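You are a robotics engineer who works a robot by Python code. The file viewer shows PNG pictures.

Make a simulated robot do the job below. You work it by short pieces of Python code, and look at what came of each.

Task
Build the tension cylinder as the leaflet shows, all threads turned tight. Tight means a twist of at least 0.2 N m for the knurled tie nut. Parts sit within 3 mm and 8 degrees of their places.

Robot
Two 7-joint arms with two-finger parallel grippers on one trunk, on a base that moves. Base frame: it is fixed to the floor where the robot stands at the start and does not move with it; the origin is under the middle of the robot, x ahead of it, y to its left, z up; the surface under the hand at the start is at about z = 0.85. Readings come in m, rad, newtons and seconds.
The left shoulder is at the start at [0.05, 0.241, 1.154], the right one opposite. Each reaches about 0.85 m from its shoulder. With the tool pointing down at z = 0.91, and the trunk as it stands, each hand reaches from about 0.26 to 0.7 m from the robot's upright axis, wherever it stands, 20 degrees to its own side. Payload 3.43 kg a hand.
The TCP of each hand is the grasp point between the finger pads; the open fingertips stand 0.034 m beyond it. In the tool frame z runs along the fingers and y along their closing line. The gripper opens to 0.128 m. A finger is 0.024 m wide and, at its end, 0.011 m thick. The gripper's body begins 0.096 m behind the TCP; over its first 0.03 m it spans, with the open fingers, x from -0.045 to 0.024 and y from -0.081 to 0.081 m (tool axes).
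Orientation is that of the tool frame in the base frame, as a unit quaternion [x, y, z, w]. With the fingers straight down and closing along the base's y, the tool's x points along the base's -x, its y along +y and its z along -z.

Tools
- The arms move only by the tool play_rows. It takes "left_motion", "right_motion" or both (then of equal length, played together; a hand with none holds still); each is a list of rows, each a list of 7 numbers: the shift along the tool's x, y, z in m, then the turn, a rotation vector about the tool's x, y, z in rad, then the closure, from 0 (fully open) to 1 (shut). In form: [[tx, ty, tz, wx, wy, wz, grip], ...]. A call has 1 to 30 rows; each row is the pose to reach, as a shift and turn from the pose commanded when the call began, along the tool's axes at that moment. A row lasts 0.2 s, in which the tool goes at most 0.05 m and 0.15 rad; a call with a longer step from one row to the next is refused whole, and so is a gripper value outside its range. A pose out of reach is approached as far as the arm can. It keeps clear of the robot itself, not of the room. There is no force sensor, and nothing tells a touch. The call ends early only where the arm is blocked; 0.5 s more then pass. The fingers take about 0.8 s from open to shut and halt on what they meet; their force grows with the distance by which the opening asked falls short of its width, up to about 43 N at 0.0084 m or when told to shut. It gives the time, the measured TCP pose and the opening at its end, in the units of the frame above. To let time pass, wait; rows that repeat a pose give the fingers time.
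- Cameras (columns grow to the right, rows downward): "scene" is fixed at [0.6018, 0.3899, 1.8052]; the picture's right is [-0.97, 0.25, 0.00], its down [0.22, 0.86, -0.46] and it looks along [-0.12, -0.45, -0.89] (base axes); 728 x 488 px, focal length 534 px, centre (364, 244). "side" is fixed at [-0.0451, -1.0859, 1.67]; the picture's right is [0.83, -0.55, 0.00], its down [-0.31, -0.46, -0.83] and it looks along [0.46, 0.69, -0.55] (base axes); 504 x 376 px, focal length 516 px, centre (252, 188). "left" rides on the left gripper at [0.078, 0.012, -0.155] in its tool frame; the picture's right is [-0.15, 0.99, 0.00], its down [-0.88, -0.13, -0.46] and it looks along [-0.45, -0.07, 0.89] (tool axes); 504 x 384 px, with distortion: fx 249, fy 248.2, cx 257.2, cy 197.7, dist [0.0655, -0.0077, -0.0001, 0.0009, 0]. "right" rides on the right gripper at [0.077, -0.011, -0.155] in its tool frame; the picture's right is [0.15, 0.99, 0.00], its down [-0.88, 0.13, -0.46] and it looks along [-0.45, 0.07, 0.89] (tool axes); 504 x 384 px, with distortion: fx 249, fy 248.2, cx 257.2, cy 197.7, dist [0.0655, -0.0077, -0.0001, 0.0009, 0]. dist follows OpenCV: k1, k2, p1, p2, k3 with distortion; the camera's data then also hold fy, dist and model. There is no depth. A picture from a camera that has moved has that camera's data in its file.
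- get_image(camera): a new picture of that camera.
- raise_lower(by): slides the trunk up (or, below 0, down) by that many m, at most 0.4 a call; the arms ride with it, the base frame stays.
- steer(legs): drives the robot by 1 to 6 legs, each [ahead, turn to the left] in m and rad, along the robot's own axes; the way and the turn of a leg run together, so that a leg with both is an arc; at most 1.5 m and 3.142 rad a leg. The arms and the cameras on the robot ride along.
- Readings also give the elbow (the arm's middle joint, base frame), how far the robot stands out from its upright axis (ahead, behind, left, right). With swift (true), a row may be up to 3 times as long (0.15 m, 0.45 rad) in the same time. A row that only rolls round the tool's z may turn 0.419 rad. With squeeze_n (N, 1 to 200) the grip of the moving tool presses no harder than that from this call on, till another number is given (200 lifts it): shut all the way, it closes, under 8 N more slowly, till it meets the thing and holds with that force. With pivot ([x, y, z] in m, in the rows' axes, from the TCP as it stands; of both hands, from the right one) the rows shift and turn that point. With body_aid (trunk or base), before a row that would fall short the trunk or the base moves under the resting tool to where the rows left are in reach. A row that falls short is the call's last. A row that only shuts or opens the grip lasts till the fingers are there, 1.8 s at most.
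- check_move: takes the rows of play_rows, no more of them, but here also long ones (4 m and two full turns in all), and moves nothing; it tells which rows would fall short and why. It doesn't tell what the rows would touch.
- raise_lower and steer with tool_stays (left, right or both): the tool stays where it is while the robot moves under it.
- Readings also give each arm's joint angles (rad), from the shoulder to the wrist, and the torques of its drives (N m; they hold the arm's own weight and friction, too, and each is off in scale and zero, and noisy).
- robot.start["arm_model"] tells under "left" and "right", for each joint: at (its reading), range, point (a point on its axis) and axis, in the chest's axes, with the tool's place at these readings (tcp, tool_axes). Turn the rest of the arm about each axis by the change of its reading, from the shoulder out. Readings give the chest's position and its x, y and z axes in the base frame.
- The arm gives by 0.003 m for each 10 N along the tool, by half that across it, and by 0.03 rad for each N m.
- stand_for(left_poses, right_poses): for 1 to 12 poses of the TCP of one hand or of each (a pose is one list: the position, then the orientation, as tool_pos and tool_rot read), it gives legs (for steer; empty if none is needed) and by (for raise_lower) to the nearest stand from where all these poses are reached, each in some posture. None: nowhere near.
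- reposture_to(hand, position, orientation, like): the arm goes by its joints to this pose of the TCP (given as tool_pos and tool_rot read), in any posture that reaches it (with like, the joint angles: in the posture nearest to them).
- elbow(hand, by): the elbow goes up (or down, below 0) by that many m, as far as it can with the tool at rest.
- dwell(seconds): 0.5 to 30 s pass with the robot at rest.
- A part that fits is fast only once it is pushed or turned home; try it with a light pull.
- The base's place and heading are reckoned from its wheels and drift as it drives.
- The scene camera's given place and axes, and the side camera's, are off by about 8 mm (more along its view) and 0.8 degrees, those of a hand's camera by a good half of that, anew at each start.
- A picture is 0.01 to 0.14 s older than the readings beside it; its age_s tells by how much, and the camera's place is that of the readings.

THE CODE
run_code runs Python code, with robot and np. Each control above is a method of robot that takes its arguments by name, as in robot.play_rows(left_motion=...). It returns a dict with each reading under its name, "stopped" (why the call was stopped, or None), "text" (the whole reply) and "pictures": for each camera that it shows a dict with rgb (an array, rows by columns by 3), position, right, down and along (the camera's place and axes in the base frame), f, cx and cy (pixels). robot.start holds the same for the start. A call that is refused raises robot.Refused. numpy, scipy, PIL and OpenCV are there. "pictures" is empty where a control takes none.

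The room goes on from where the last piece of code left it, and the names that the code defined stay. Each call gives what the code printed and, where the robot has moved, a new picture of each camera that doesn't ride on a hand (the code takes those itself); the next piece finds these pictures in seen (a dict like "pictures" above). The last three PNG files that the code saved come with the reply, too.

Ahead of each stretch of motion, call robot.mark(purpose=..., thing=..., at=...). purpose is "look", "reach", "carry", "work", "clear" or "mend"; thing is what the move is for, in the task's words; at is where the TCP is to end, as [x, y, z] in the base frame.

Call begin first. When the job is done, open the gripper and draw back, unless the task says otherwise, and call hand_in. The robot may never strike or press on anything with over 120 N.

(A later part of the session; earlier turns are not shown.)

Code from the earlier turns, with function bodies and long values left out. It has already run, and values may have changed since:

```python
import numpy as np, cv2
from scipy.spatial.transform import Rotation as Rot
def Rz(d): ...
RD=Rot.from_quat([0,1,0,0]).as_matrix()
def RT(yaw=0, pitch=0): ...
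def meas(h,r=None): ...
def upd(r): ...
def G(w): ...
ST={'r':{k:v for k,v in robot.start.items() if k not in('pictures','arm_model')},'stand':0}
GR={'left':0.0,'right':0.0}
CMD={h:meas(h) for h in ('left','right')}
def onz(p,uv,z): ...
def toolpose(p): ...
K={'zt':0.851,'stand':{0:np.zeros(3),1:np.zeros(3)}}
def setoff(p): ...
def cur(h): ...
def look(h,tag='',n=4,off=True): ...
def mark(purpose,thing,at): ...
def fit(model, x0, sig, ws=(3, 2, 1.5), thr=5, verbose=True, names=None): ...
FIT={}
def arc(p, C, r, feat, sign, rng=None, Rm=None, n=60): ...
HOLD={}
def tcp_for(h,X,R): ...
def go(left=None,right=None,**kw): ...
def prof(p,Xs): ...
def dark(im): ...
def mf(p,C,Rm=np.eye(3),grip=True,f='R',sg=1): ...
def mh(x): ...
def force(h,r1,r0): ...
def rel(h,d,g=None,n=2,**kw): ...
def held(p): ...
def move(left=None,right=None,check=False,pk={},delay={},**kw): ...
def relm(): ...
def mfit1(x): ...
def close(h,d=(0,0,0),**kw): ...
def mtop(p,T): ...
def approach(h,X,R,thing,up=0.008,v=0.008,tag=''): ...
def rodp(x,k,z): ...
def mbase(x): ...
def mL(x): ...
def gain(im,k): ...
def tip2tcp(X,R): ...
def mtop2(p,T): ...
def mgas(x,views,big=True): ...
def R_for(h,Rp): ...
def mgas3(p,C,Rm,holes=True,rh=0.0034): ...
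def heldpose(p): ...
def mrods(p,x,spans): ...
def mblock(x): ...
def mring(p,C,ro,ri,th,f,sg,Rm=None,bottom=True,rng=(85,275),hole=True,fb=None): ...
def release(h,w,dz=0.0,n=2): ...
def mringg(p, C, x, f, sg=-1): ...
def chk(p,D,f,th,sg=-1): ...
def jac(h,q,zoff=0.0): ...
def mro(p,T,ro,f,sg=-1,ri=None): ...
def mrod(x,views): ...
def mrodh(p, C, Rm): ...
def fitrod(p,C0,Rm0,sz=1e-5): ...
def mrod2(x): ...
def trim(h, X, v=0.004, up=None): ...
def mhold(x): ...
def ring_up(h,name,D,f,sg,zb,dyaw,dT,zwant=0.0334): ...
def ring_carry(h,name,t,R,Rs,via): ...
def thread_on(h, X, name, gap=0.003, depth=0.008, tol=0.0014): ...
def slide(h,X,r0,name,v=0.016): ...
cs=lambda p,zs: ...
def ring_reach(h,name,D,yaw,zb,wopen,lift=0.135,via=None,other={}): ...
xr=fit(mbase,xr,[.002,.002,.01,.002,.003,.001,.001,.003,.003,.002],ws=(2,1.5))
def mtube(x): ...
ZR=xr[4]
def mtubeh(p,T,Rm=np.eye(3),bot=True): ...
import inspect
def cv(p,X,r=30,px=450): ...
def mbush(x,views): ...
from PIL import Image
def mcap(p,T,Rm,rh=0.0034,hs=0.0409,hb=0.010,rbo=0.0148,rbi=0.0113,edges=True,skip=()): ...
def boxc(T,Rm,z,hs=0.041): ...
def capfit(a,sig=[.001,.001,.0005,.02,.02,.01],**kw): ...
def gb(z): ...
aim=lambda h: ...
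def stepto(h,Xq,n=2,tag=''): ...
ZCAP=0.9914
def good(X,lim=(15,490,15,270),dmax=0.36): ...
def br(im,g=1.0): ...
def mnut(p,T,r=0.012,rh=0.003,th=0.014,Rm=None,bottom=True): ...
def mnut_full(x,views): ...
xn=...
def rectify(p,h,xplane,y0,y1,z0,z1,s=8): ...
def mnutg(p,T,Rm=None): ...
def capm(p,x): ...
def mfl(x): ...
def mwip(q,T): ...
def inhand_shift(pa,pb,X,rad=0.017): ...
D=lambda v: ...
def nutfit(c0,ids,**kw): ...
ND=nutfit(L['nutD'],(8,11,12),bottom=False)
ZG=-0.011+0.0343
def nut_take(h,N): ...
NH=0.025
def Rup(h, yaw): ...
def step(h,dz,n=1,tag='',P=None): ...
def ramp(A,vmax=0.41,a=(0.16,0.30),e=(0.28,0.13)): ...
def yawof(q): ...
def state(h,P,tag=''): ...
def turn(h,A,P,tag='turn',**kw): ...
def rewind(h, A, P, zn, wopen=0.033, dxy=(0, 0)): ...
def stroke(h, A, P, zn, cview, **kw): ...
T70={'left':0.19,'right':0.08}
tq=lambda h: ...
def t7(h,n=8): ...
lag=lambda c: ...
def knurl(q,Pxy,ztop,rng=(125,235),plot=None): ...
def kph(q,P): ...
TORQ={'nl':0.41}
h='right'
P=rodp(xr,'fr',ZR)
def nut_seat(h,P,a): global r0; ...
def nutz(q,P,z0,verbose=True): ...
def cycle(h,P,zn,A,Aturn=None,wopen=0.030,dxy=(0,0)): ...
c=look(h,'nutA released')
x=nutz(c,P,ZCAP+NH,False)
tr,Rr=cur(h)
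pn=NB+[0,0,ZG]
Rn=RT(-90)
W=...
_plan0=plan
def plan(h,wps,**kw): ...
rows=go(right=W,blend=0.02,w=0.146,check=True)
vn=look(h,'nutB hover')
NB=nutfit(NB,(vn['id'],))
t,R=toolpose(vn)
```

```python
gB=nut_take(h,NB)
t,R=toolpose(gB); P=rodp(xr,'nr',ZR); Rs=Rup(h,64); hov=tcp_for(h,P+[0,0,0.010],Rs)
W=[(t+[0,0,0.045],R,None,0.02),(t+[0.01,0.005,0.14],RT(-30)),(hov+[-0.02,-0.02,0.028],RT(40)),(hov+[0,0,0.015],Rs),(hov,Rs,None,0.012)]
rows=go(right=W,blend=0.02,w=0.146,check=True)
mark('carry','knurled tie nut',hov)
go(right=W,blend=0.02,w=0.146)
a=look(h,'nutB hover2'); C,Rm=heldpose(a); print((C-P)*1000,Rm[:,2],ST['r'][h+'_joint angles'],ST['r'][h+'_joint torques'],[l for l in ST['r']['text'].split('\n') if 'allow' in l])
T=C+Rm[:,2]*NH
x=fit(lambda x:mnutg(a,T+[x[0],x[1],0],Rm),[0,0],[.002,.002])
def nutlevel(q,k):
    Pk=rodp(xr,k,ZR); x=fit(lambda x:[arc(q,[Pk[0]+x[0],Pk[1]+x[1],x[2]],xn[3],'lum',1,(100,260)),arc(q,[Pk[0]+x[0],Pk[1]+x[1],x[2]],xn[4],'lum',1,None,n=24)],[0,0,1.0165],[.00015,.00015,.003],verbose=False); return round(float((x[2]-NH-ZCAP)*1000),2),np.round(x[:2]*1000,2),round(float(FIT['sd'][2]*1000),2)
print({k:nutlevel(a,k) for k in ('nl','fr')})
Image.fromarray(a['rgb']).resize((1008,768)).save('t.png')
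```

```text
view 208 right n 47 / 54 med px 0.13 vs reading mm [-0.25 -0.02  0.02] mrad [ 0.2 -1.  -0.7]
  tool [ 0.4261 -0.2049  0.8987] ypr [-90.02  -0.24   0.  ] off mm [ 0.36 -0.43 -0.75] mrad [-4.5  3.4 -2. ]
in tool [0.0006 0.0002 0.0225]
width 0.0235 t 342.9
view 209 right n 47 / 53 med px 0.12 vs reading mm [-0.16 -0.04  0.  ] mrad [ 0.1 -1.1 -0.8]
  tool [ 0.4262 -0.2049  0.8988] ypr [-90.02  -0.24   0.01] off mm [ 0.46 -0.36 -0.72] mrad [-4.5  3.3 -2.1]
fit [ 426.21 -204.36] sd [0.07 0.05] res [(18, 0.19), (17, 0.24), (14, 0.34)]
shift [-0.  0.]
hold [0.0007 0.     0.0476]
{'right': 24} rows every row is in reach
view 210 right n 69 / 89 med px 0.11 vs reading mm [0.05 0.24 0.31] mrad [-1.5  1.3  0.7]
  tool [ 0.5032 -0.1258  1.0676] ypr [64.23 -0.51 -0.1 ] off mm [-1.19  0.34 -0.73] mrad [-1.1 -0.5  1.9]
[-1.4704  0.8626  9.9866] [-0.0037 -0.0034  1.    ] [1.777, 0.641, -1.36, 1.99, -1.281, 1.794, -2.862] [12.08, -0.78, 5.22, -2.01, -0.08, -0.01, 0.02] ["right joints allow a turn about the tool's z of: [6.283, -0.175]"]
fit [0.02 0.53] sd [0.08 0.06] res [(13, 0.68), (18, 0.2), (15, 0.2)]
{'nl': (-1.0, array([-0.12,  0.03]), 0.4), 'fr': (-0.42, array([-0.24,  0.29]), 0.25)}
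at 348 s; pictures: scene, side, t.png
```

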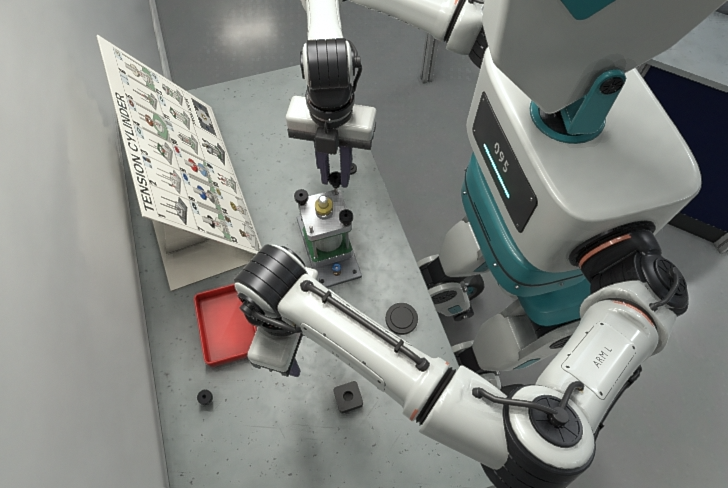

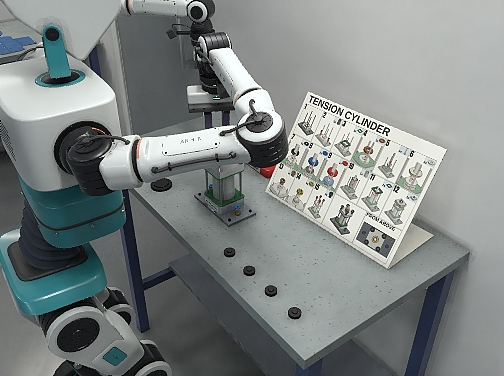

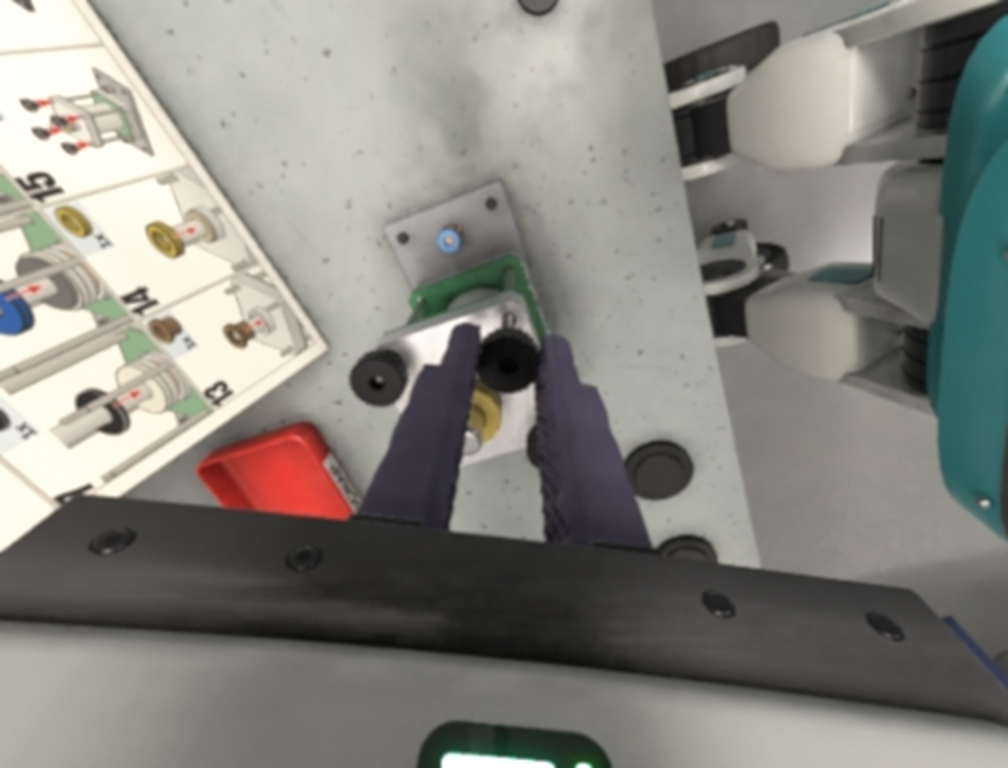

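```python
HOLD[h]=(HOLD[h][0]-[0.0002,0,0],HOLD[h][1])
c,C,F=nut_seat(h,P,a); print(ST['r'][h+'_joint angles'],[l for l in ST['r']['text'].split('\n') if 'allow' in l])
x=nutz(c,P,C[2]+NH,False); print('   nut by camera %.2f'%((x[2]-NH-ZCAP)*1000))
```

```text
view 211 right n 79 / 96 med px 0.12 vs reading mm [-0.57  0.08  0.69] mrad [-0.  -0.3 -0.2]
  tool [ 0.506  -0.1263  1.0608] ypr [64.2  -0.51 -0.04] off mm [ 0.49  0.65 -0.33] mrad [-0.7  0.4  1.4]
near err [1.35 0.54 3.2 ]
view 212 right n 85 / 101 med px 0.12 vs reading mm [-1.56  0.86  0.27] mrad [-1.8 -0.1 -0.1]
  tool [ 0.5059 -0.1274  1.0596] ypr [64.18 -0.55 -0.07] off mm [ 1.23 -0.09  0.16] mrad [-0.2 -0.3  1. ]
near err [ 1.26 -0.52  1.98]
Traceback (most recent call last):
  File "code165", line 2, in <module>
    c,C,F=nut_seat(h,P,a); print(ST['r'][h+'_joint angles'],[l for l in ST['r']['text'].split('\n') if 'allow' in l])
          ~~~~~~~~^^^^^^^
  File "code151", line 7, in nut_seat
    assert np.hypot(*e[:2])<0.0011
           ^^^^^^^^^^^^^^^^^^^^^^^
AssertionError
at 349 s; pictures: scene, side
```

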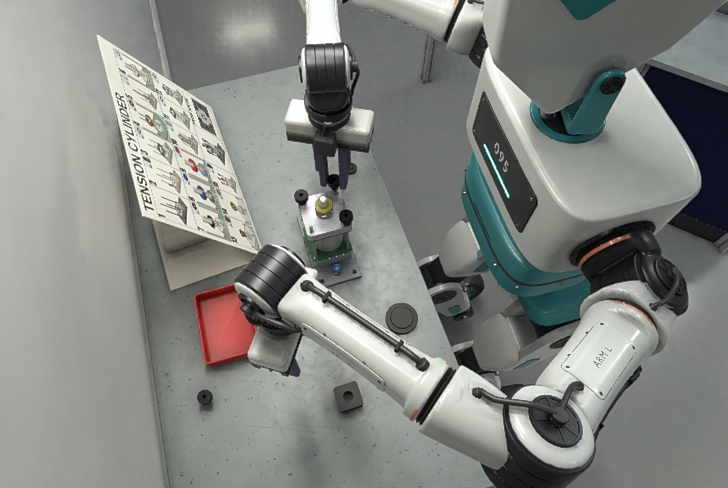

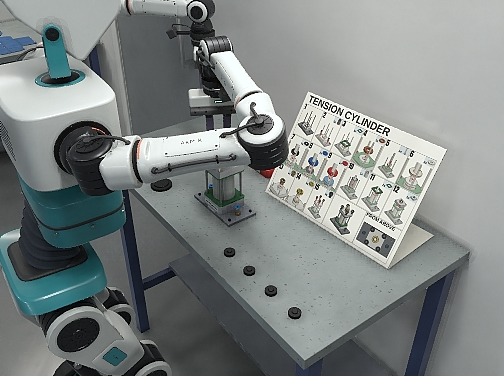

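```python
r0=ST['r']
trim(h,P+[0.0003,-0.0002,-0.004],v=0.003,up=0.0052); c=look(h,'nut on',off=False); F=force(h,ST['r'],r0); e=held(c)-P; print('on',np.round(e*1000,2),'F',np.round(F,1))
if e[2]<-0.0025 and F[2]<5:
    setoff(c)
    trim(h,np.r_[P[:2]+0.4*e[:2],ZCAP+0.0015],v=0.006)
    c,C,F=state(h,P,'at thread'); x=nutz(c,P,C[2]+NH,False); print('   nut by camera %.2f'%((x[2]-NH-ZCAP)*1000),ST['r'][h+'_joint angles'],[l for l in ST['r']['text'].split('\n') if 'allow' in l])
```

```text
view 213 right n 80 / 100 med px 0.12 vs reading mm [0.67 0.04 0.37] mrad [-0.2  0.2 -0.4]
on [ 0.03 -0.37 -4.46] F [0.1 0.  0.5]
  tool [ 0.5046 -0.1272  1.0531] ypr [64.15 -0.49 -0.1 ] off mm [ 0.96 -0.2  -0.31] mrad [-1.3 -0.3  0.6]
view 214 right n 76 / 94 med px 0.11 vs reading mm [ 0.09  0.22 -0.16] mrad [-0.3  0.3 -0.2]
  yaw 64.1 J7 -2.862 T7 0.05 | bottom over cap 4.39 aim 1.50 xy [-0.12  0.1 ] F [ 0.1 -1.4  5.4] w 0.0234 None t 351.0
   nut by camera 3.50 [1.728, 0.654, -1.386, 2.019, -1.335, 1.759, -2.862] ["right joints allow a turn about the tool's z of: [6.283, -0.175]"]
at 351 s; pictures: scene, side
```

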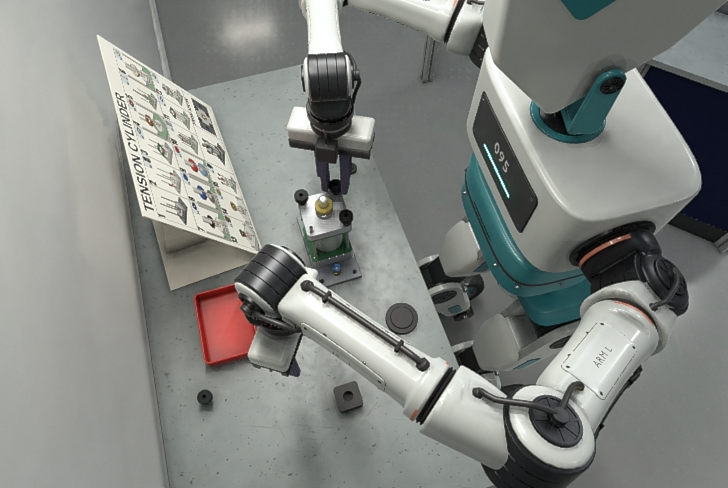

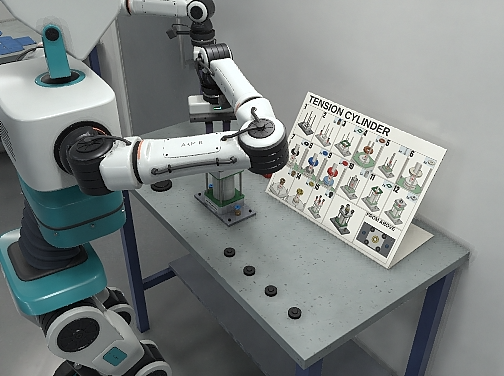

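```python
mark('work','knurled tie nut',tcp_for(h,np.r_[P[:2],ZCAP],Rs))
z0=C[2]
c,C,F=turn(h,6.05,P); tot=6.05; print(ST['r'][h+'_joint angles'],[l for l in ST['r']['text'].split('\n') if 'allow' in l],(C[2]-z0)*1000)
x=nutz(c,P,C[2]+NH,False); print('   nut by camera %.2f'%((x[2]-NH-ZCAP)*1000))
```

```text
view 215 right n 77 / 95 med px 0.11 vs reading mm [0.06 0.52 0.04] mrad [-2.3  0.1  0.8]
  yaw 77.3 J7 3.021 T7 0.13 | bottom over cap 3.12 aim 1.50 xy [-0.09  0.12] F [-1.1 -0.6  4.9] w 0.0234 None t 354.8
[2.288, 0.586, -2.032, 2.019, -1.044, 1.316, 3.021] ["right joints allow a turn about the tool's z of: [0.349, -6.109]"] -1.2702147443840461
   nut by camera 2.64
at 355 s; pictures: scene, side
```

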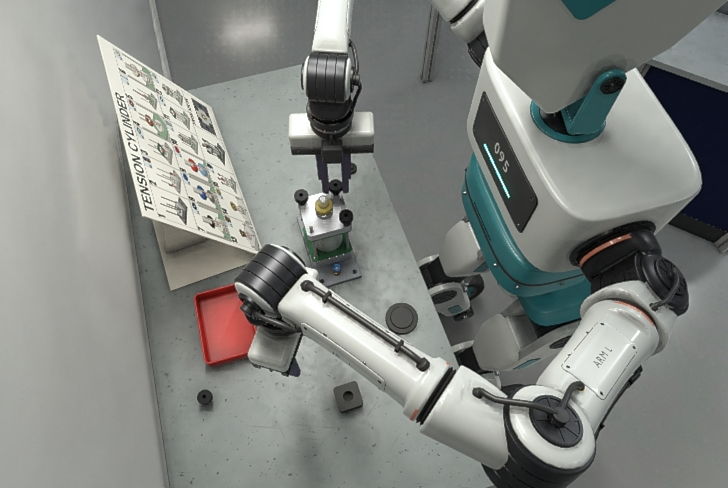

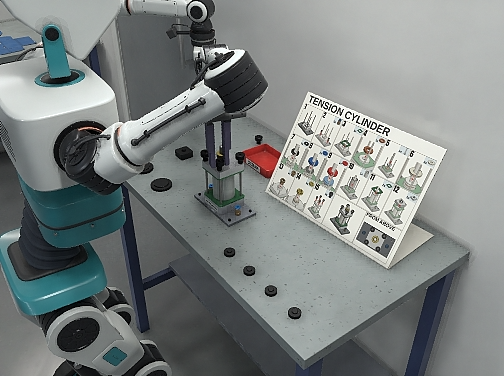

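```python
zn=ZCAP+0.0032; A=6.05; dxy=np.zeros(2)
for i in range(3):
    c,C,e=cycle(h,P,zn,A,Aturn=5.95,wopen=0.033,dxy=tuple(dxy)); tot+=5.95; A=5.95; dxy=-0.35*e; zn-=0.00095
    if tq(h)>0.17 or ST['r']['stopped']: break
print(tot)
```

```text
view 216 right n 75 / 93 med px 0.10 vs reading mm [0.04 0.34 0.57] mrad [-1.6  2.  -0.2]
  yaw 64.3 J7 -2.862 T7 0.14 | bottom over cap 3.04 aim 2.70 xy [0.02 0.33] F [0.4 0.1 0.5] w 0.0327 None t 359.8
   nut by camera 2.79
view 217 right n 79 / 91 med px 0.13 vs reading mm [ 0.49 -0.3  -0.44] mrad [-0.1  1.1  1.5]
  yaw 83.3 J7 2.951 T7 0.11 | bottom over cap 2.16 aim 3.20 xy [0.05 0.18] F [-1.  -1.   2.6] w 0.0219 None t 364.3
   nut by camera 1.76 knurl (-5.7, 0.031)
view 218 right n 78 / 95 med px 0.10 vs reading mm [ 0.36 -0.52  0.5 ] mrad [-1.3  1.3  1. ]
  yaw 64.3 J7 -2.859 T7 0.09 | bottom over cap 1.46 aim 1.75 xy [ 0.06 -0.06] F [ 0.3 -0.3  0.5] w 0.0333 None t 369.1
   nut by camera 1.79
view 219 right n 78 / 91 med px 0.14 vs reading mm [ 0.68 -0.   -0.92] mrad [-0.3 -0.7  1.6]
  yaw 83.4 J7 2.985 T7 0.09 | bottom over cap 1.15 aim 2.25 xy [0.03 0.12] F [ 1.5 -1.1 -1.4] w 0.0235 None t 373.5
   nut by camera 0.79 knurl (-2.9, 0.039)
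view 220 right n 78 / 99 med px 0.10 vs reading mm [ 0.74 -0.52 -0.92] mrad [-0.8  0.7  1.6]
  yaw 64.3 J7 -2.859 T7 0.09 | bottom over cap 0.47 aim 0.80 xy [-0.22 -0.07] F [ 0.3  0.2 -0.6] w 0.0326 None t 378.2
   nut by camera 0.86
view 221 right n 75 / 87 med px 0.13 vs reading mm [-0.14 -0.7   0.07] mrad [-0.1  1.  -1.1]
  yaw 83.3 J7 2.972 T7 0.09 | bottom over cap 0.43 aim 1.30 xy [-0.04 -0.13] F [-0.8  0.3 -4.7] w 0.0223 None t 383.5
   nut by camera 0.02 knurl (-5.7, 0.032)
23.9
at 384 s; pictures: scene, side
```

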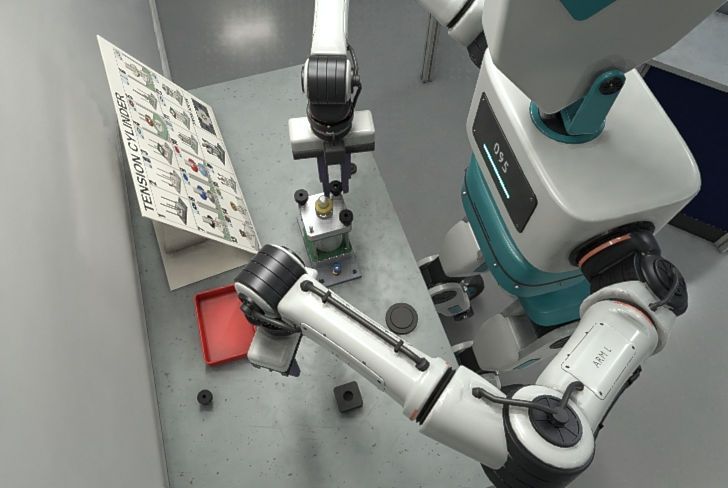

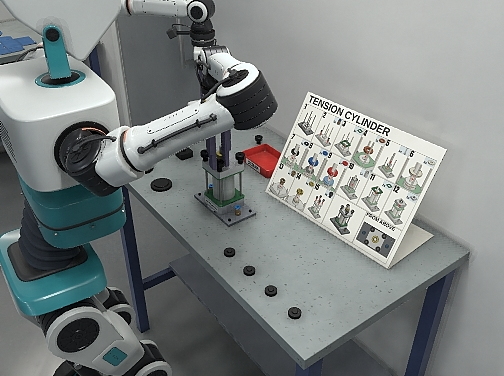

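```python
T70['right']=0.10
c,C,e=cycle(h,P,zn,6.03,Aturn=5.0,wopen=0.033,dxy=tuple(dxy)); tot+=5.0; left_=6.1-5.0
print(tot,'torque',tq(h),lag(c))
while tq(h)<0.33 and left_>0.05:
    A=min(0.37 if tq(h)<0.1 else 0.25,left_); c,C,F=turn(h,A,P,a=(0.2,),e=(0.2,)); tot+=A; left_-=A
    x=nutz(c,P,zn+NH,False); print('   tot %.2f torque %.2f nut by camera %.2f'%(tot,tq(h),(x[2]-NH-ZCAP)*1000),lag(c),kph(c,P))
```

```text
view 222 right n 73 / 89 med px 0.12 vs reading mm [0.32 0.11 0.26] mrad [-2.6 -0.5  1. ]
  yaw 68.5 J7 -2.930 T7 0.08 | bottom over cap 0.09 aim -0.15 xy [-0.8   0.02] F [0.3 0.2 0.7] w 0.0331 None t 389.2
   nut by camera -0.10
view 223 right n 132 / 152 med px 0.12 vs reading mm [-0.09  0.46 -0.1 ] mrad [-1.8 -1.6  1.2]
  yaw 143.0 J7 1.965 T7 0.41 | bottom over cap -0.38 aim 0.35 xy [-0.05  0.07] F [-1.2 -0.4 -1. ] w 0.0238 None t 393.2
   nut by camera -0.69 knurl (-3.9, 0.028)
28.9 torque 0.30999999999999994 [-4.7  1.  12.8]
view 224 right n 113 / 142 med px 0.13 vs reading mm [-0.05  0.32 -0.53] mrad [-0.3 -1.7 -1.1]
  yaw 128.1 J7 2.218 T7 0.16 | bottom over cap -0.05 aim 0.35 xy [0.   0.12] F [-0.5 -0.2 -2. ] w 0.0233 None t 394.0
   tot 29.15 torque 0.06 nut by camera -0.69 [-1.5  0.6  2.2] (-4.4, 0.033)
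view 225 right n 84 / 117 med px 0.12 vs reading mm [ 0.27  0.5  -0.1 ] mrad [-0.5  0.5  1.5]
  yaw 107.3 J7 2.564 T7 0.42 | bottom over cap 0.03 aim 0.35 xy [ 0.12 -0.09] F [-0.8 -0.4  1.2] w 0.0219 None t 394.8
   tot 29.52 torque 0.32 nut by camera -0.52 [-4.3  0.8 10.3] (2.8, 0.038)
view 226 right n 75 / 85 med px 0.13 vs reading mm [-0.13  0.77  0.03] mrad [-0.4  0.5  1.2]
  yaw 93.4 J7 2.800 T7 0.62 | bottom over cap 0.04 aim 0.35 xy [-0.05  0.29] F [-0.7 -0.1  2.3] w 0.023 None t 395.5
   tot 29.77 torque 0.52 nut by camera -0.54 [-0.6 -1.6 17. ] (-2.6, 0.027)
at 396 s; pictures: scene, side
```

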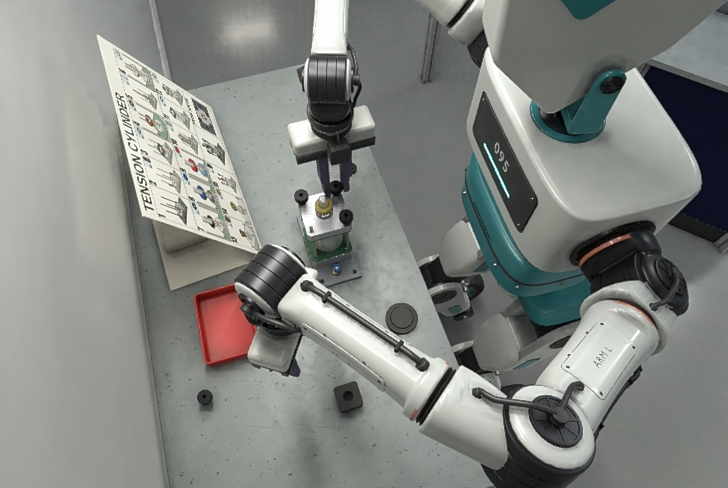

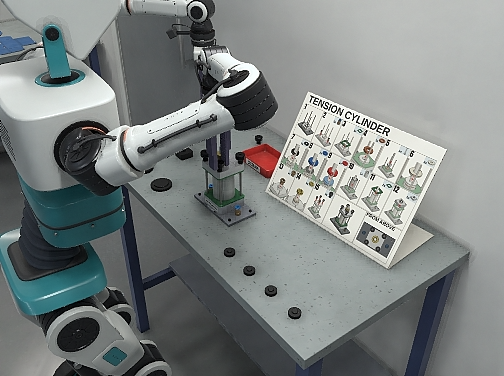

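```python
t,R=toolpose(c); mark('clear','knurled tie nut',[0.50,-0.32,1.11])
release(h,0.032); print('free T7',ST['r'][h+'_joint torques'][6]); TORQ['nr']=round(0.62-0.10,2)
c=look(h,'nutB released'); x=nutz(c,P,ZCAP+NH,False); print('   nut by camera %.2f'%((x[2]-NH-ZCAP)*1000),kph(c,P),{k:nutlevel(c,k) for k in ('fr',)})
tr,Rr=cur(h)
go(right=[(tr+[0,0,0.022],Rr,None,0.02),(tr+[0,-0.005,0.06],RT(100),G(0.05)),(np.array([0.50,-0.32,1.11]),RT(150))],blend=0.03)
vr=look('right','right clear'); print(ST['r']['right_joint angles'])
Q=lambda p_,R_:[*map(float,p_),*map(float,Rot.from_matrix(R_).as_quat())]
print(robot.stand_for(left_poses=[Q(ND+[0,0,ZG],RT(-20)),Q(ND+[0,0,0.12],RT(-20)),Q(rodp(xr,'fl',1.04),RT(90)),Q(rodp(xr,'fl',1.04),RT(-90))])['text'])
Image.fromarray(vr['rgb']).resize((1008,768)).save('t.png')
```

```text
open 0.0318
free T7 0.08
view 227 right n 79 / 89 med px 0.12 vs reading mm [ 0.6   0.56 -0.02] mrad [-1.1  1.6 -0.8]
  tool [ 0.5045 -0.1271  1.0381] ypr [92.36 -0.39 -0.33] off mm [ 0.77 -0.25 -0.71] mrad [-1.4 -0.6 -0.3]
   nut by camera -0.70 (-2.1, 0.03) {'fr': (-0.31, array([-0.24,  0.22]), 0.25)}
view 228 right n 117 / 137 med px 0.12 vs reading mm [-0.18  0.81  0.37] mrad [-2.  -0.7  0.2]
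  tool [ 0.4997 -0.3204  1.109 ] ypr [150.11   0.1    0.08] off mm [ 0.47 -0.6  -1.7 ] mrad [-3.5 -1.4  1.7]
[2.189, 1.171, -1.719, 1.967, -1.18, 1.864, 1.356]
legs: [[0.0, -0.785], [0.1061, 0.0], [0.0, 0.524]]
by: 0.0
at 399 s; pictures: scene, side, t.png
```

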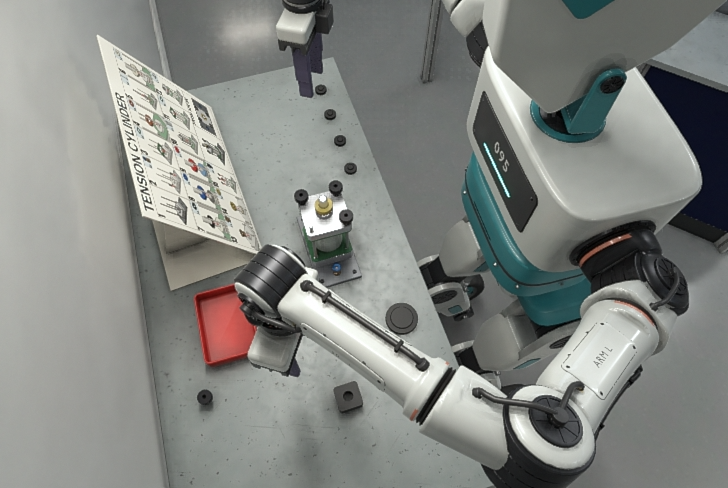

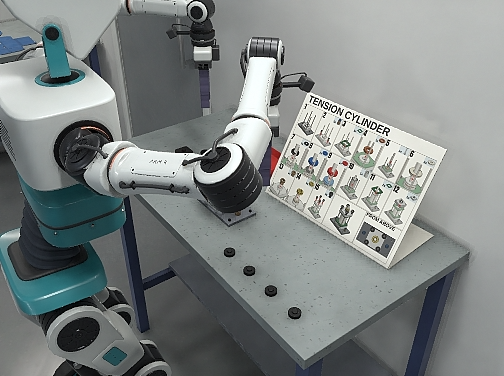

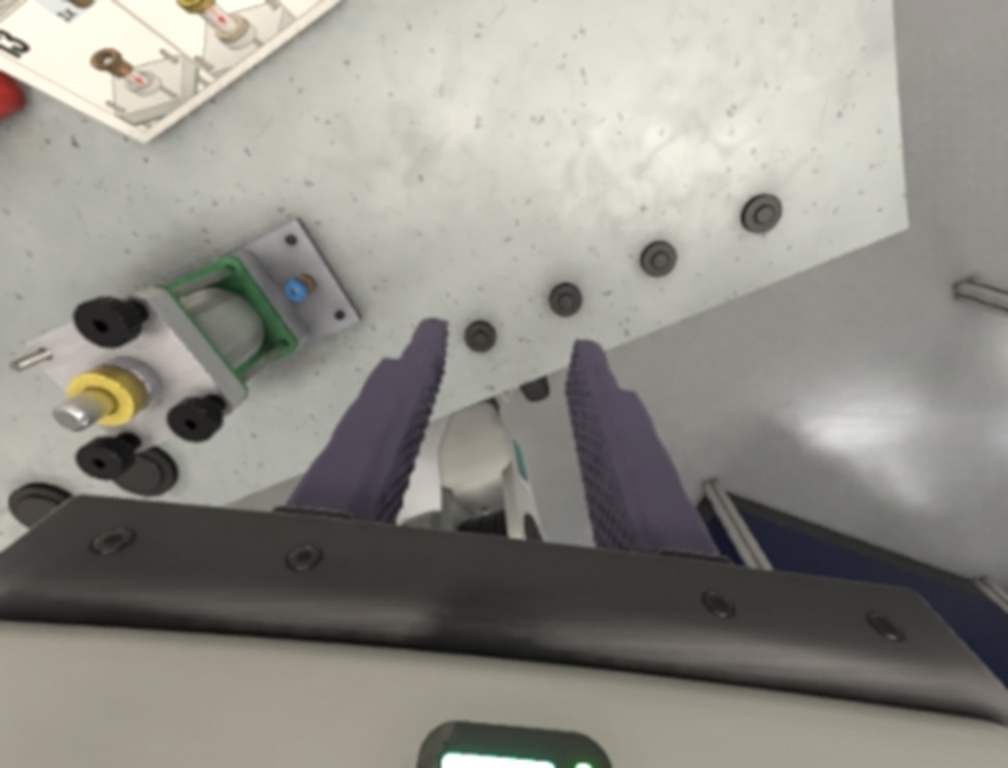

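```python
def chk(h,poses):
    p0,R0=CMD[h]; rows=[]; prev=np.zeros(3)
    for p_,yaw in poses:
        y0=Rot.from_matrix(R0@RD.T).as_euler('ZYX',degrees=True)[0]
        rows.append([*map(float,R0.T@(np.array(p_)-p0)),0.,0.,float(-np.radians(yaw-y0)),GR[h]])
    return robot.check_move(**{h+'_motion':rows})['text']
Pfl=rodp(xr,'fl',ZR)
for dx in (0.04,0.05,0.06,0.07):
    s=np.array([dx,0,0])
    print(dx,chk('left',[(ND+[0,0,0.14]-s,-10),(ND+[0,0,ZG]-s,-10),(ND+[0,0,0.14]-s,-10),(Pfl+[0,0,0.08]-s,90),(Pfl+[0,0,0.028]-s,90),(Pfl+[0,0,0.028]-s,-80),(Pfl+[0,0,0.028]-s,-250)]))
print(ST['r']['text'][-330:]); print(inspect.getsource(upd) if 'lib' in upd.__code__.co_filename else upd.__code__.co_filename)
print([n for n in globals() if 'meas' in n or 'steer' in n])
```

```text
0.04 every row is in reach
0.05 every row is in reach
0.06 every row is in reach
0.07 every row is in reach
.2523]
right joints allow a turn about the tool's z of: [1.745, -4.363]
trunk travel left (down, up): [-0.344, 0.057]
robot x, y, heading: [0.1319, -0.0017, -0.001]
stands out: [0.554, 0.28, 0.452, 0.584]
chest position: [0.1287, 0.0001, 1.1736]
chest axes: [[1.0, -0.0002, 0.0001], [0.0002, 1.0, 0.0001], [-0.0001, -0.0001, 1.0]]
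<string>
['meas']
at 399 s; pictures: scene, side
```

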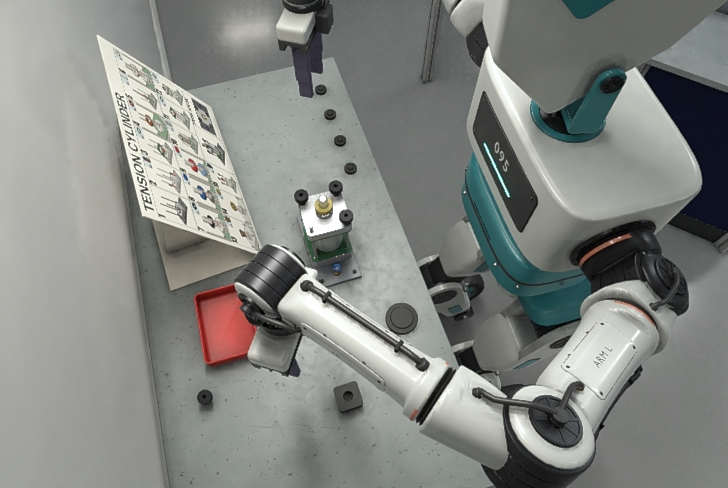

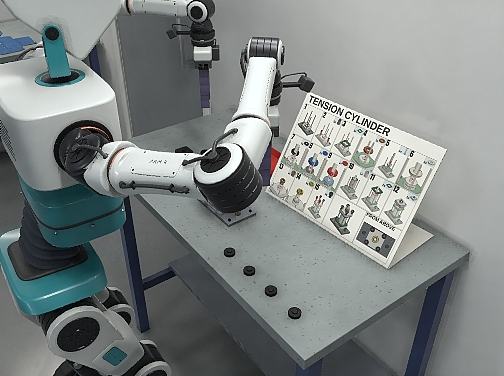

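```python
b0=np.array(ST['r']['robot x, y, heading']); m0={h_:meas(h_) for h_ in CMD}
mark('reach','knurled tie nut',ND+[0,0,ZG])
r=upd(robot.steer(legs=[[0.06,0.0]])); b1=np.array(r['robot x, y, heading']); print(b0,b1,r['t'])
ST['stand']=2; K['stand'][2]=K['stand'].get(1,np.zeros(3)).copy() if isinstance(K['stand'],dict) else None
Sg=Rz(np.degrees(b1[2]-b0[2]))
for h_ in CMD:
    p_,R_=CMD[h_]; CMD[h_]=(Sg@(p_-np.r_[b0[:2],0])+np.r_[b1[:2],0],Sg@R_); print(h_,'meas-cmd',np.round((meas(h_)[0]-CMD[h_][0])*1000,2),'before',np.round((m0[h_][0]-p_)*1000,2))
h='left'; vl=look(h,'after drive')
Image.fromarray(vl['rgb']).resize((1008,768)).save('t.png')
```

```text
[ 0.1319 -0.0017 -0.001 ] [ 0.1911 -0.0007 -0.001 ] 400.5
left meas-cmd [ 1.38 -1.01 -2.73] before [ 0.98  0.09 -0.43]
right meas-cmd [ 2.07 -1.55 -0.31] before [ 0.97 -1.85 -1.51]
view 229 left n 201 / 314 med px 0.12 vs reading mm [-0.35  0.48  0.4 ] mrad [-0.9 -1.  -1.3]
  tool [0.689  0.16   1.0678] ypr [-31.05  -0.15   0.1 ] off mm [ 0.51 -1.11 -0.84] mrad [-1.6  0.6  0.1]
at 401 s; pictures: scene, side, t.png
```

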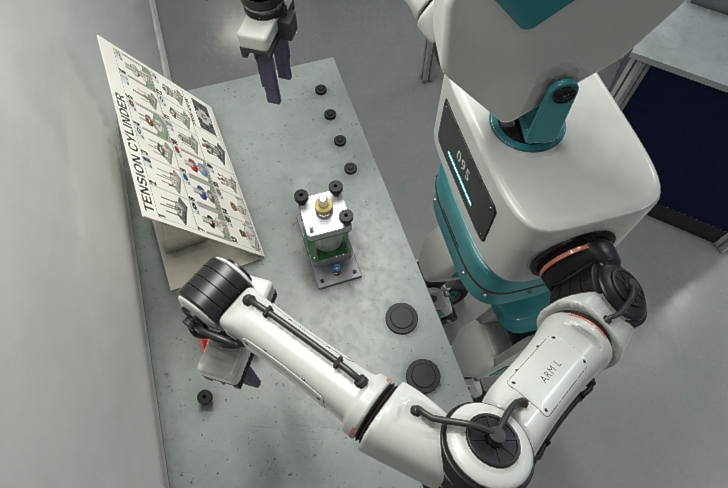

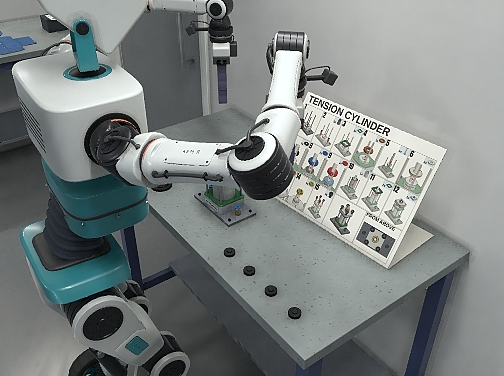

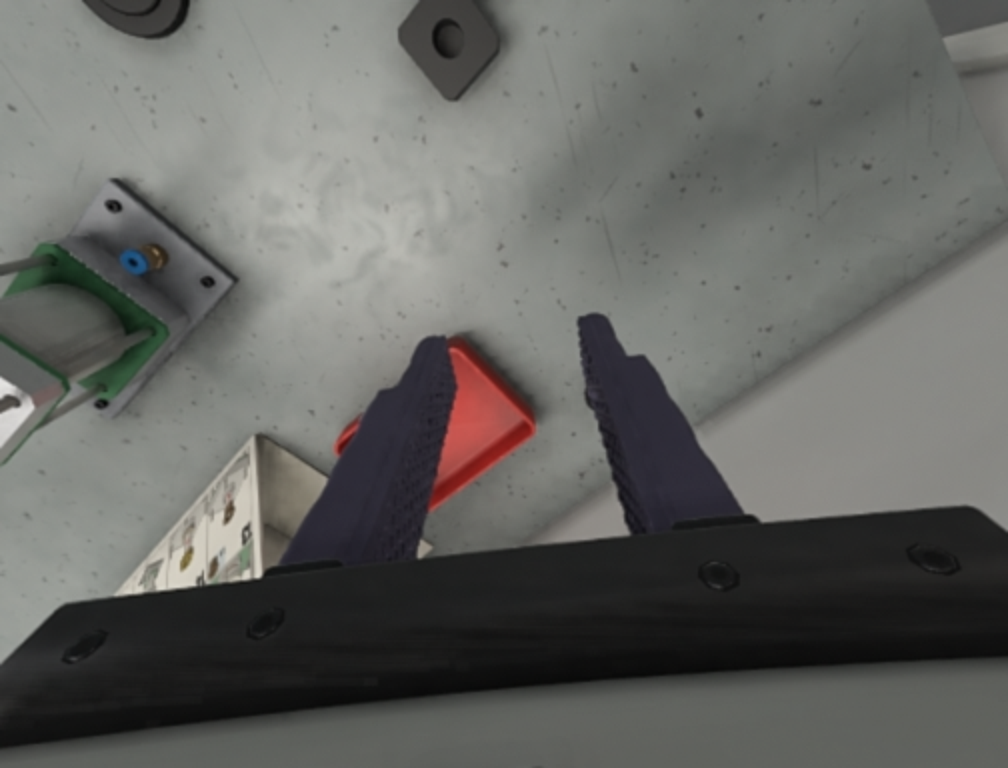

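```python
print('tray corners',onz(vl,np.array([[535/2,428/2],[460/2,339/2]]),0.878))
pn=ND+[0,0,ZG]; Rn=RT(-12)
go(left=[(pn+[-0.01,0.002,0.11],Rn),(pn+[0,0,0.06],Rn),(pn+[0,0,0.028],Rn,None,0.02)],blend=0.04)
vn=look(h,'nutD hover'); ND=nutfit(ND,(vn['id'],)); t,R=toolpose(vn); print('nut in tool',R.T@(ND-t),ST['r'][h+'_joint angles'])
Image.fromarray(vn['rgb']).resize((1008,768)).save('t.png')
```

```text
tray corners [[0.7999 0.0895 0.878 ]
 [0.7057 0.0944 0.878 ]]
view 230 left n 79 / 134 med px 0.13 vs reading mm [-0.43 -0.23  0.06] mrad [-0.8  1.   0.7]
  tool [0.8119 0.1458 0.927 ] ypr [-12.1    0.13   0.14] off mm [ 0.79 -1.11 -1.38] mrad [ 1.3  2.4 -1.7]
fit [811.6  145.87] sd [0.06 0.05] res [(26, 0.07), (23, 0.3), (8, 0.01), (8, 0.27)]
nut in tool [ 0.0002 -0.0001  0.0508] [1.695, 0.182, -1.965, 0.763, 1.925, -1.412, 0.318]
at 403 s; pictures: scene, side, t.png
```

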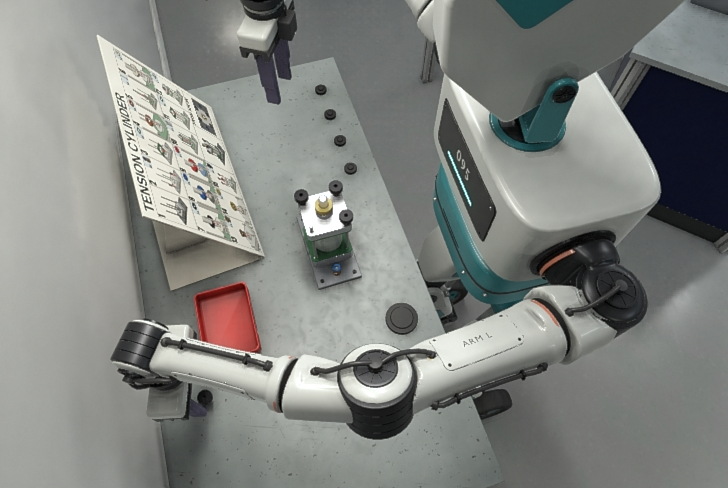

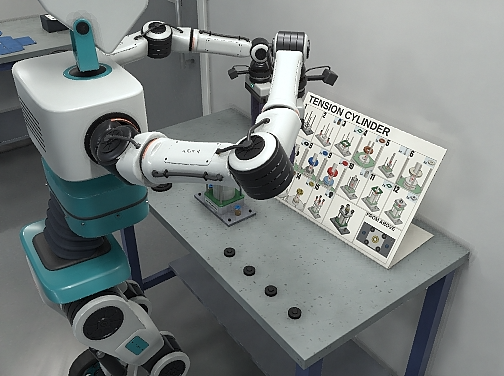

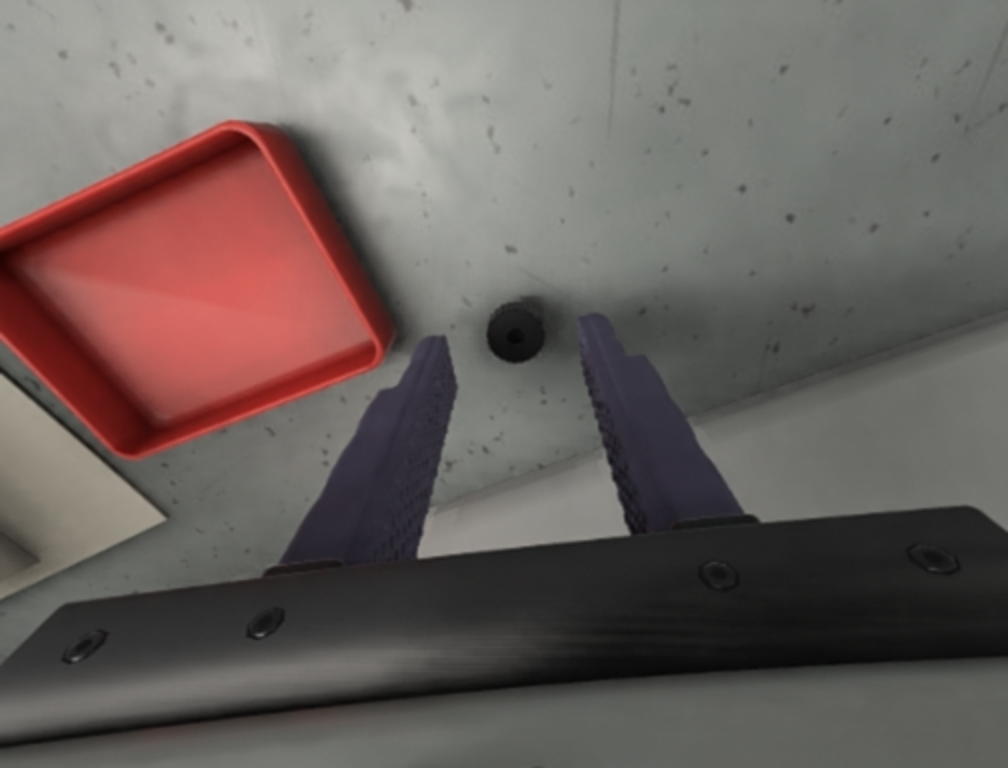

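```python
gD=nut_take(h,ND)
t,R=toolpose(gD); P=rodp(xr,'fl',ZR); Rs=Rup(h,92); hov=tcp_for(h,P+[0,0,0.010],Rs)
W=[(t+[0,0,0.045],R,None,0.02),(t+[-0.045,-0.015,0.125],RT(-5)),(hov+[0.03,0.04,0.03],RT(75)),(hov+[0,0,0.016],Rs),(hov,Rs,None,0.012)]
mark('carry','knurled tie nut',hov)
go(left=W,blend=0.025,w=0.146)
a=look(h,'nutD hover2'); C,Rm=heldpose(a); print((C-P)*1000,Rm[:,2],ST['r'][h+'_joint angles'],ST['r'][h+'_joint torques'],[l for l in ST['r']['text'].split('\n') if 'allow' in l])
T=C+Rm[:,2]*NH
x=fit(lambda x:mnutg(a,T+[x[0],x[1],0],Rm),[0,0],[.002,.002])
print({k:nutlevel(a,k) for k in ('nl','fr','nr')})
Image.fromarray(a['rgb']).resize((1008,768)).save('t.png')
```

```text
view 231 left n 57 / 100 med px 0.10 vs reading mm [-1.   -0.04  0.14] mrad [-0.3  1.5  1.1]
  tool [0.8118 0.1457 0.8998] ypr [-12.07   0.08   0.1 ] off mm [ 0.89 -1.29 -1.11] mrad [ 0.4  1.5 -1.1]
in tool [0.0002 0.0001 0.0236]
width 0.0236 t 404.9
view 232 left n 62 / 100 med px 0.11 vs reading mm [-0.51  0.42 -0.07] mrad [-0.2 -0.1  0.5]
  tool [0.812  0.1463 0.9   ] ypr [-12.1    0.05   0.1 ] off mm [ 1.08 -0.66 -0.94] mrad [ 0.3  1.1 -1.6]
fit [811.73 146.38] sd [0.05 0.09] res [(18, 0.06), (7, 0.27), (10, 0.2)]
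shift [0.0001 0.0005]
hold [ 0.0002 -0.      0.0487]
view 233 left n 139 / 168 med px 0.12 vs reading mm [-0.33  0.15  0.25] mrad [ 0.5 -1.3 -0.3]
  tool [ 0.5654 -0.0604  1.0679] ypr [92.01  0.03  0.17] off mm [ 0.95 -1.48 -1.86] mrad [ 0.5  2.4 -1.5]
[-0.1912 -0.8101  9.0766] [ 0.0013 -0.0002  1.    ] [2.339, -0.03, -2.0, 1.555, 2.4, -1.26, 2.875] [12.61, 4.83, 3.95, -2.21, -0.25, 0.01, 0.21] ["left joints allow a turn about the tool's z of: [6.109, -0.349]"]
fit [0.22 0.06] sd [0.07 0.04] res [(17, 0.11), (23, 0.4), (16, 0.21)]
{'nl': (0.09, array([-0.17, -0.14]), 0.31), 'fr': (1.02, array([-0.29,  0.04]), 0.83), 'nr': (1.26, array([-0.01,  0.08]), 0.44)}
at 409 s; pictures: scene, side, t.png
```

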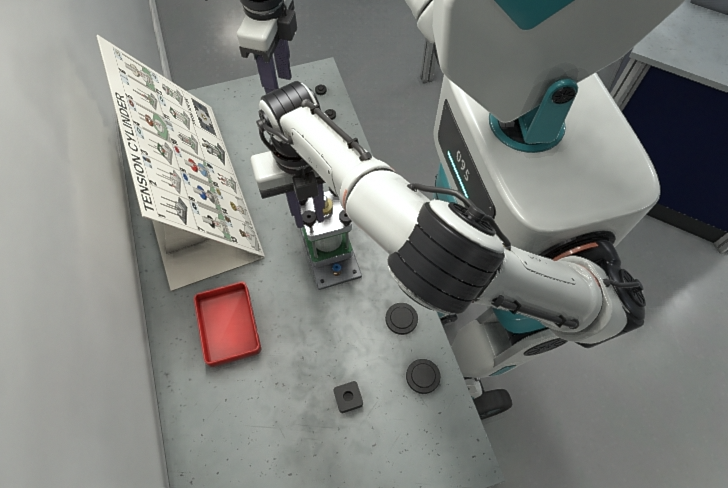

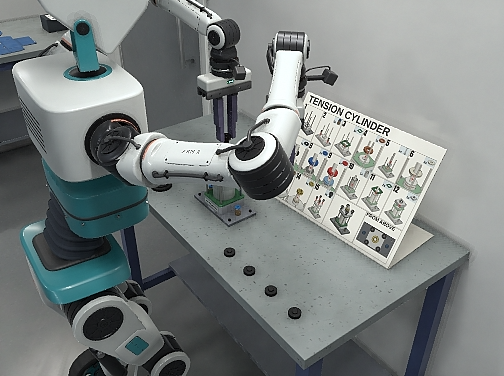

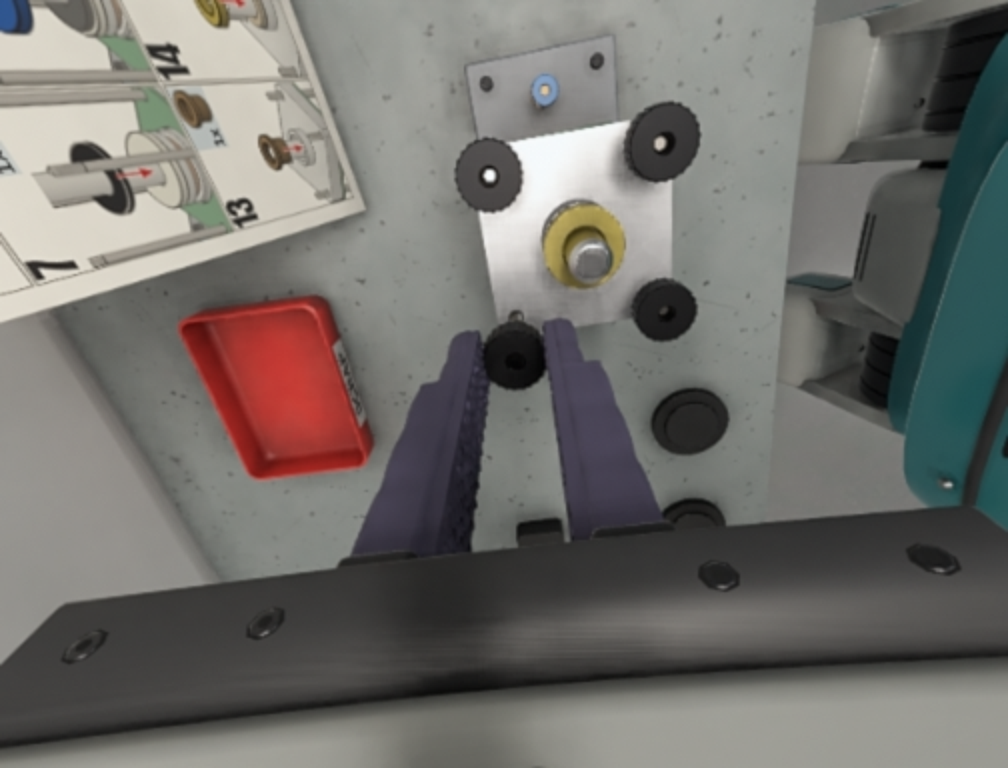

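```python
e=held(a)-P
trim(h,P+[0.4*e[0],0.4*e[1],0.003],v=0.005,up=0.004); b=look(h,'nut near'); e=held(b)-P; print('near err',np.round(e*1000,2)); r0=ST['r']
assert np.hypot(*e[:2])<0.002
trim(h,P+np.r_[0.35*e[:2],-0.004],v=0.003,up=0.0055); c=look(h,'nut on',off=False); F=force(h,ST['r'],r0); e=held(c)-P; print('on',np.round(e*1000,2),'F',np.round(F,1))
if e[2]<-0.0022 and F[2]<5:
    setoff(c)
    trim(h,np.r_[P[:2]+0.4*e[:2],ZCAP+0.0015],v=0.006)
    c,C,F=state(h,P,'at thread'); x=nutz(c,P,C[2]+NH,False); print('   nut by camera %.2f'%((x[2]-NH-ZCAP)*1000),ST['r'][h+'_joint angles'],[l for l in ST['r']['text'].split('\n') if 'allow' in l])
```

```text
view 234 left n 137 / 176 med px 0.12 vs reading mm [-1.54  0.63 -0.78] mrad [-0.8 -1.3 -0.1]
  tool [ 0.5656 -0.0603  1.0627] ypr [91.95  0.12  0.15] off mm [ 1.04 -1.84 -0.96] mrad [-0.9  2.  -2.4]
near err [ 0.03 -0.75  3.9 ]
view 235 left n 136 / 170 med px 0.12 vs reading mm [-0.47  0.81 -0.29] mrad [ 1.9 -0.8  1.6]
on [ 0.13 -0.33 -4.1 ] F [-1.4 -0.2 -0.9]
  tool [ 0.5659 -0.0599  1.0547] ypr [91.95  0.05  0.34] off mm [ 1.32 -1.95 -1.06] mrad [ 0.1  5.4 -2.5]
view 236 left n 130 / 163 med px 0.12 vs reading mm [ 0.06  0.3  -0.27] mrad [-0.2  0.7  0.6]
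  yaw 92.0 J7 2.896 T7 0.24 | bottom over cap 4.19 aim 1.50 xy [-0.5  -0.15] F [-1.1 -2.4  3. ] w 0.0236 None t 412.0
   nut by camera 3.87 [2.306, -0.033, -2.023, 1.588, 2.367, -1.204, 2.896] ["left joints allow a turn about the tool's z of: [6.109, -0.349]"]
at 412 s; pictures: scene, side
```

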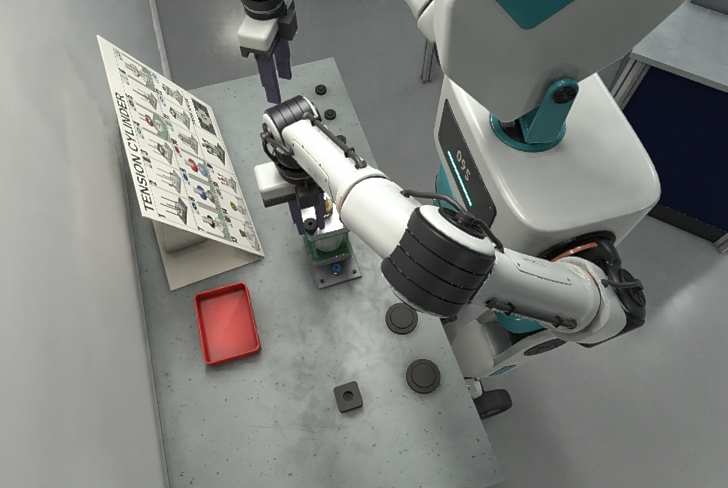

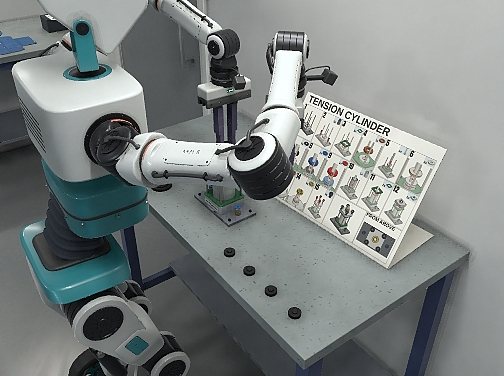

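```python
mark('work','knurled tie nut',tcp_for(h,np.r_[P[:2],ZCAP],Rs))
z0=C[2]
c,C,F=turn(h,6.05,P); tot=6.05; print(ST['r'][h+'_joint angles'],[l for l in ST['r']['text'].split('\n') if 'allow' in l],(C[2]-z0)*1000)
x=nutz(c,P,C[2]+NH,False); print('   nut by camera %.2f'%((x[2]-NH-ZCAP)*1000))
Image.fromarray(c['rgb']).resize((1008,768)).save('t.png')
```

```text
view 237 left n 142 / 191 med px 0.11 vs reading mm [-0.27  0.99 -0.52] mrad [-1.3  0.4  1.7]
  yaw 105.4 J7 -2.875 T7 0.15 | bottom over cap 3.16 aim 1.50 xy [-0.47 -0.11] F [ 2.7 -0.2 -1.2] w 0.0236 None t 415.8
[1.728, 0.051, -1.412, 1.595, 1.735, -1.731, -2.875] ["left joints allow a turn about the tool's z of: [0.0, -6.283]"] -1.0331728731145517
   nut by camera 2.98
at 416 s; pictures: scene, side, t.png
```

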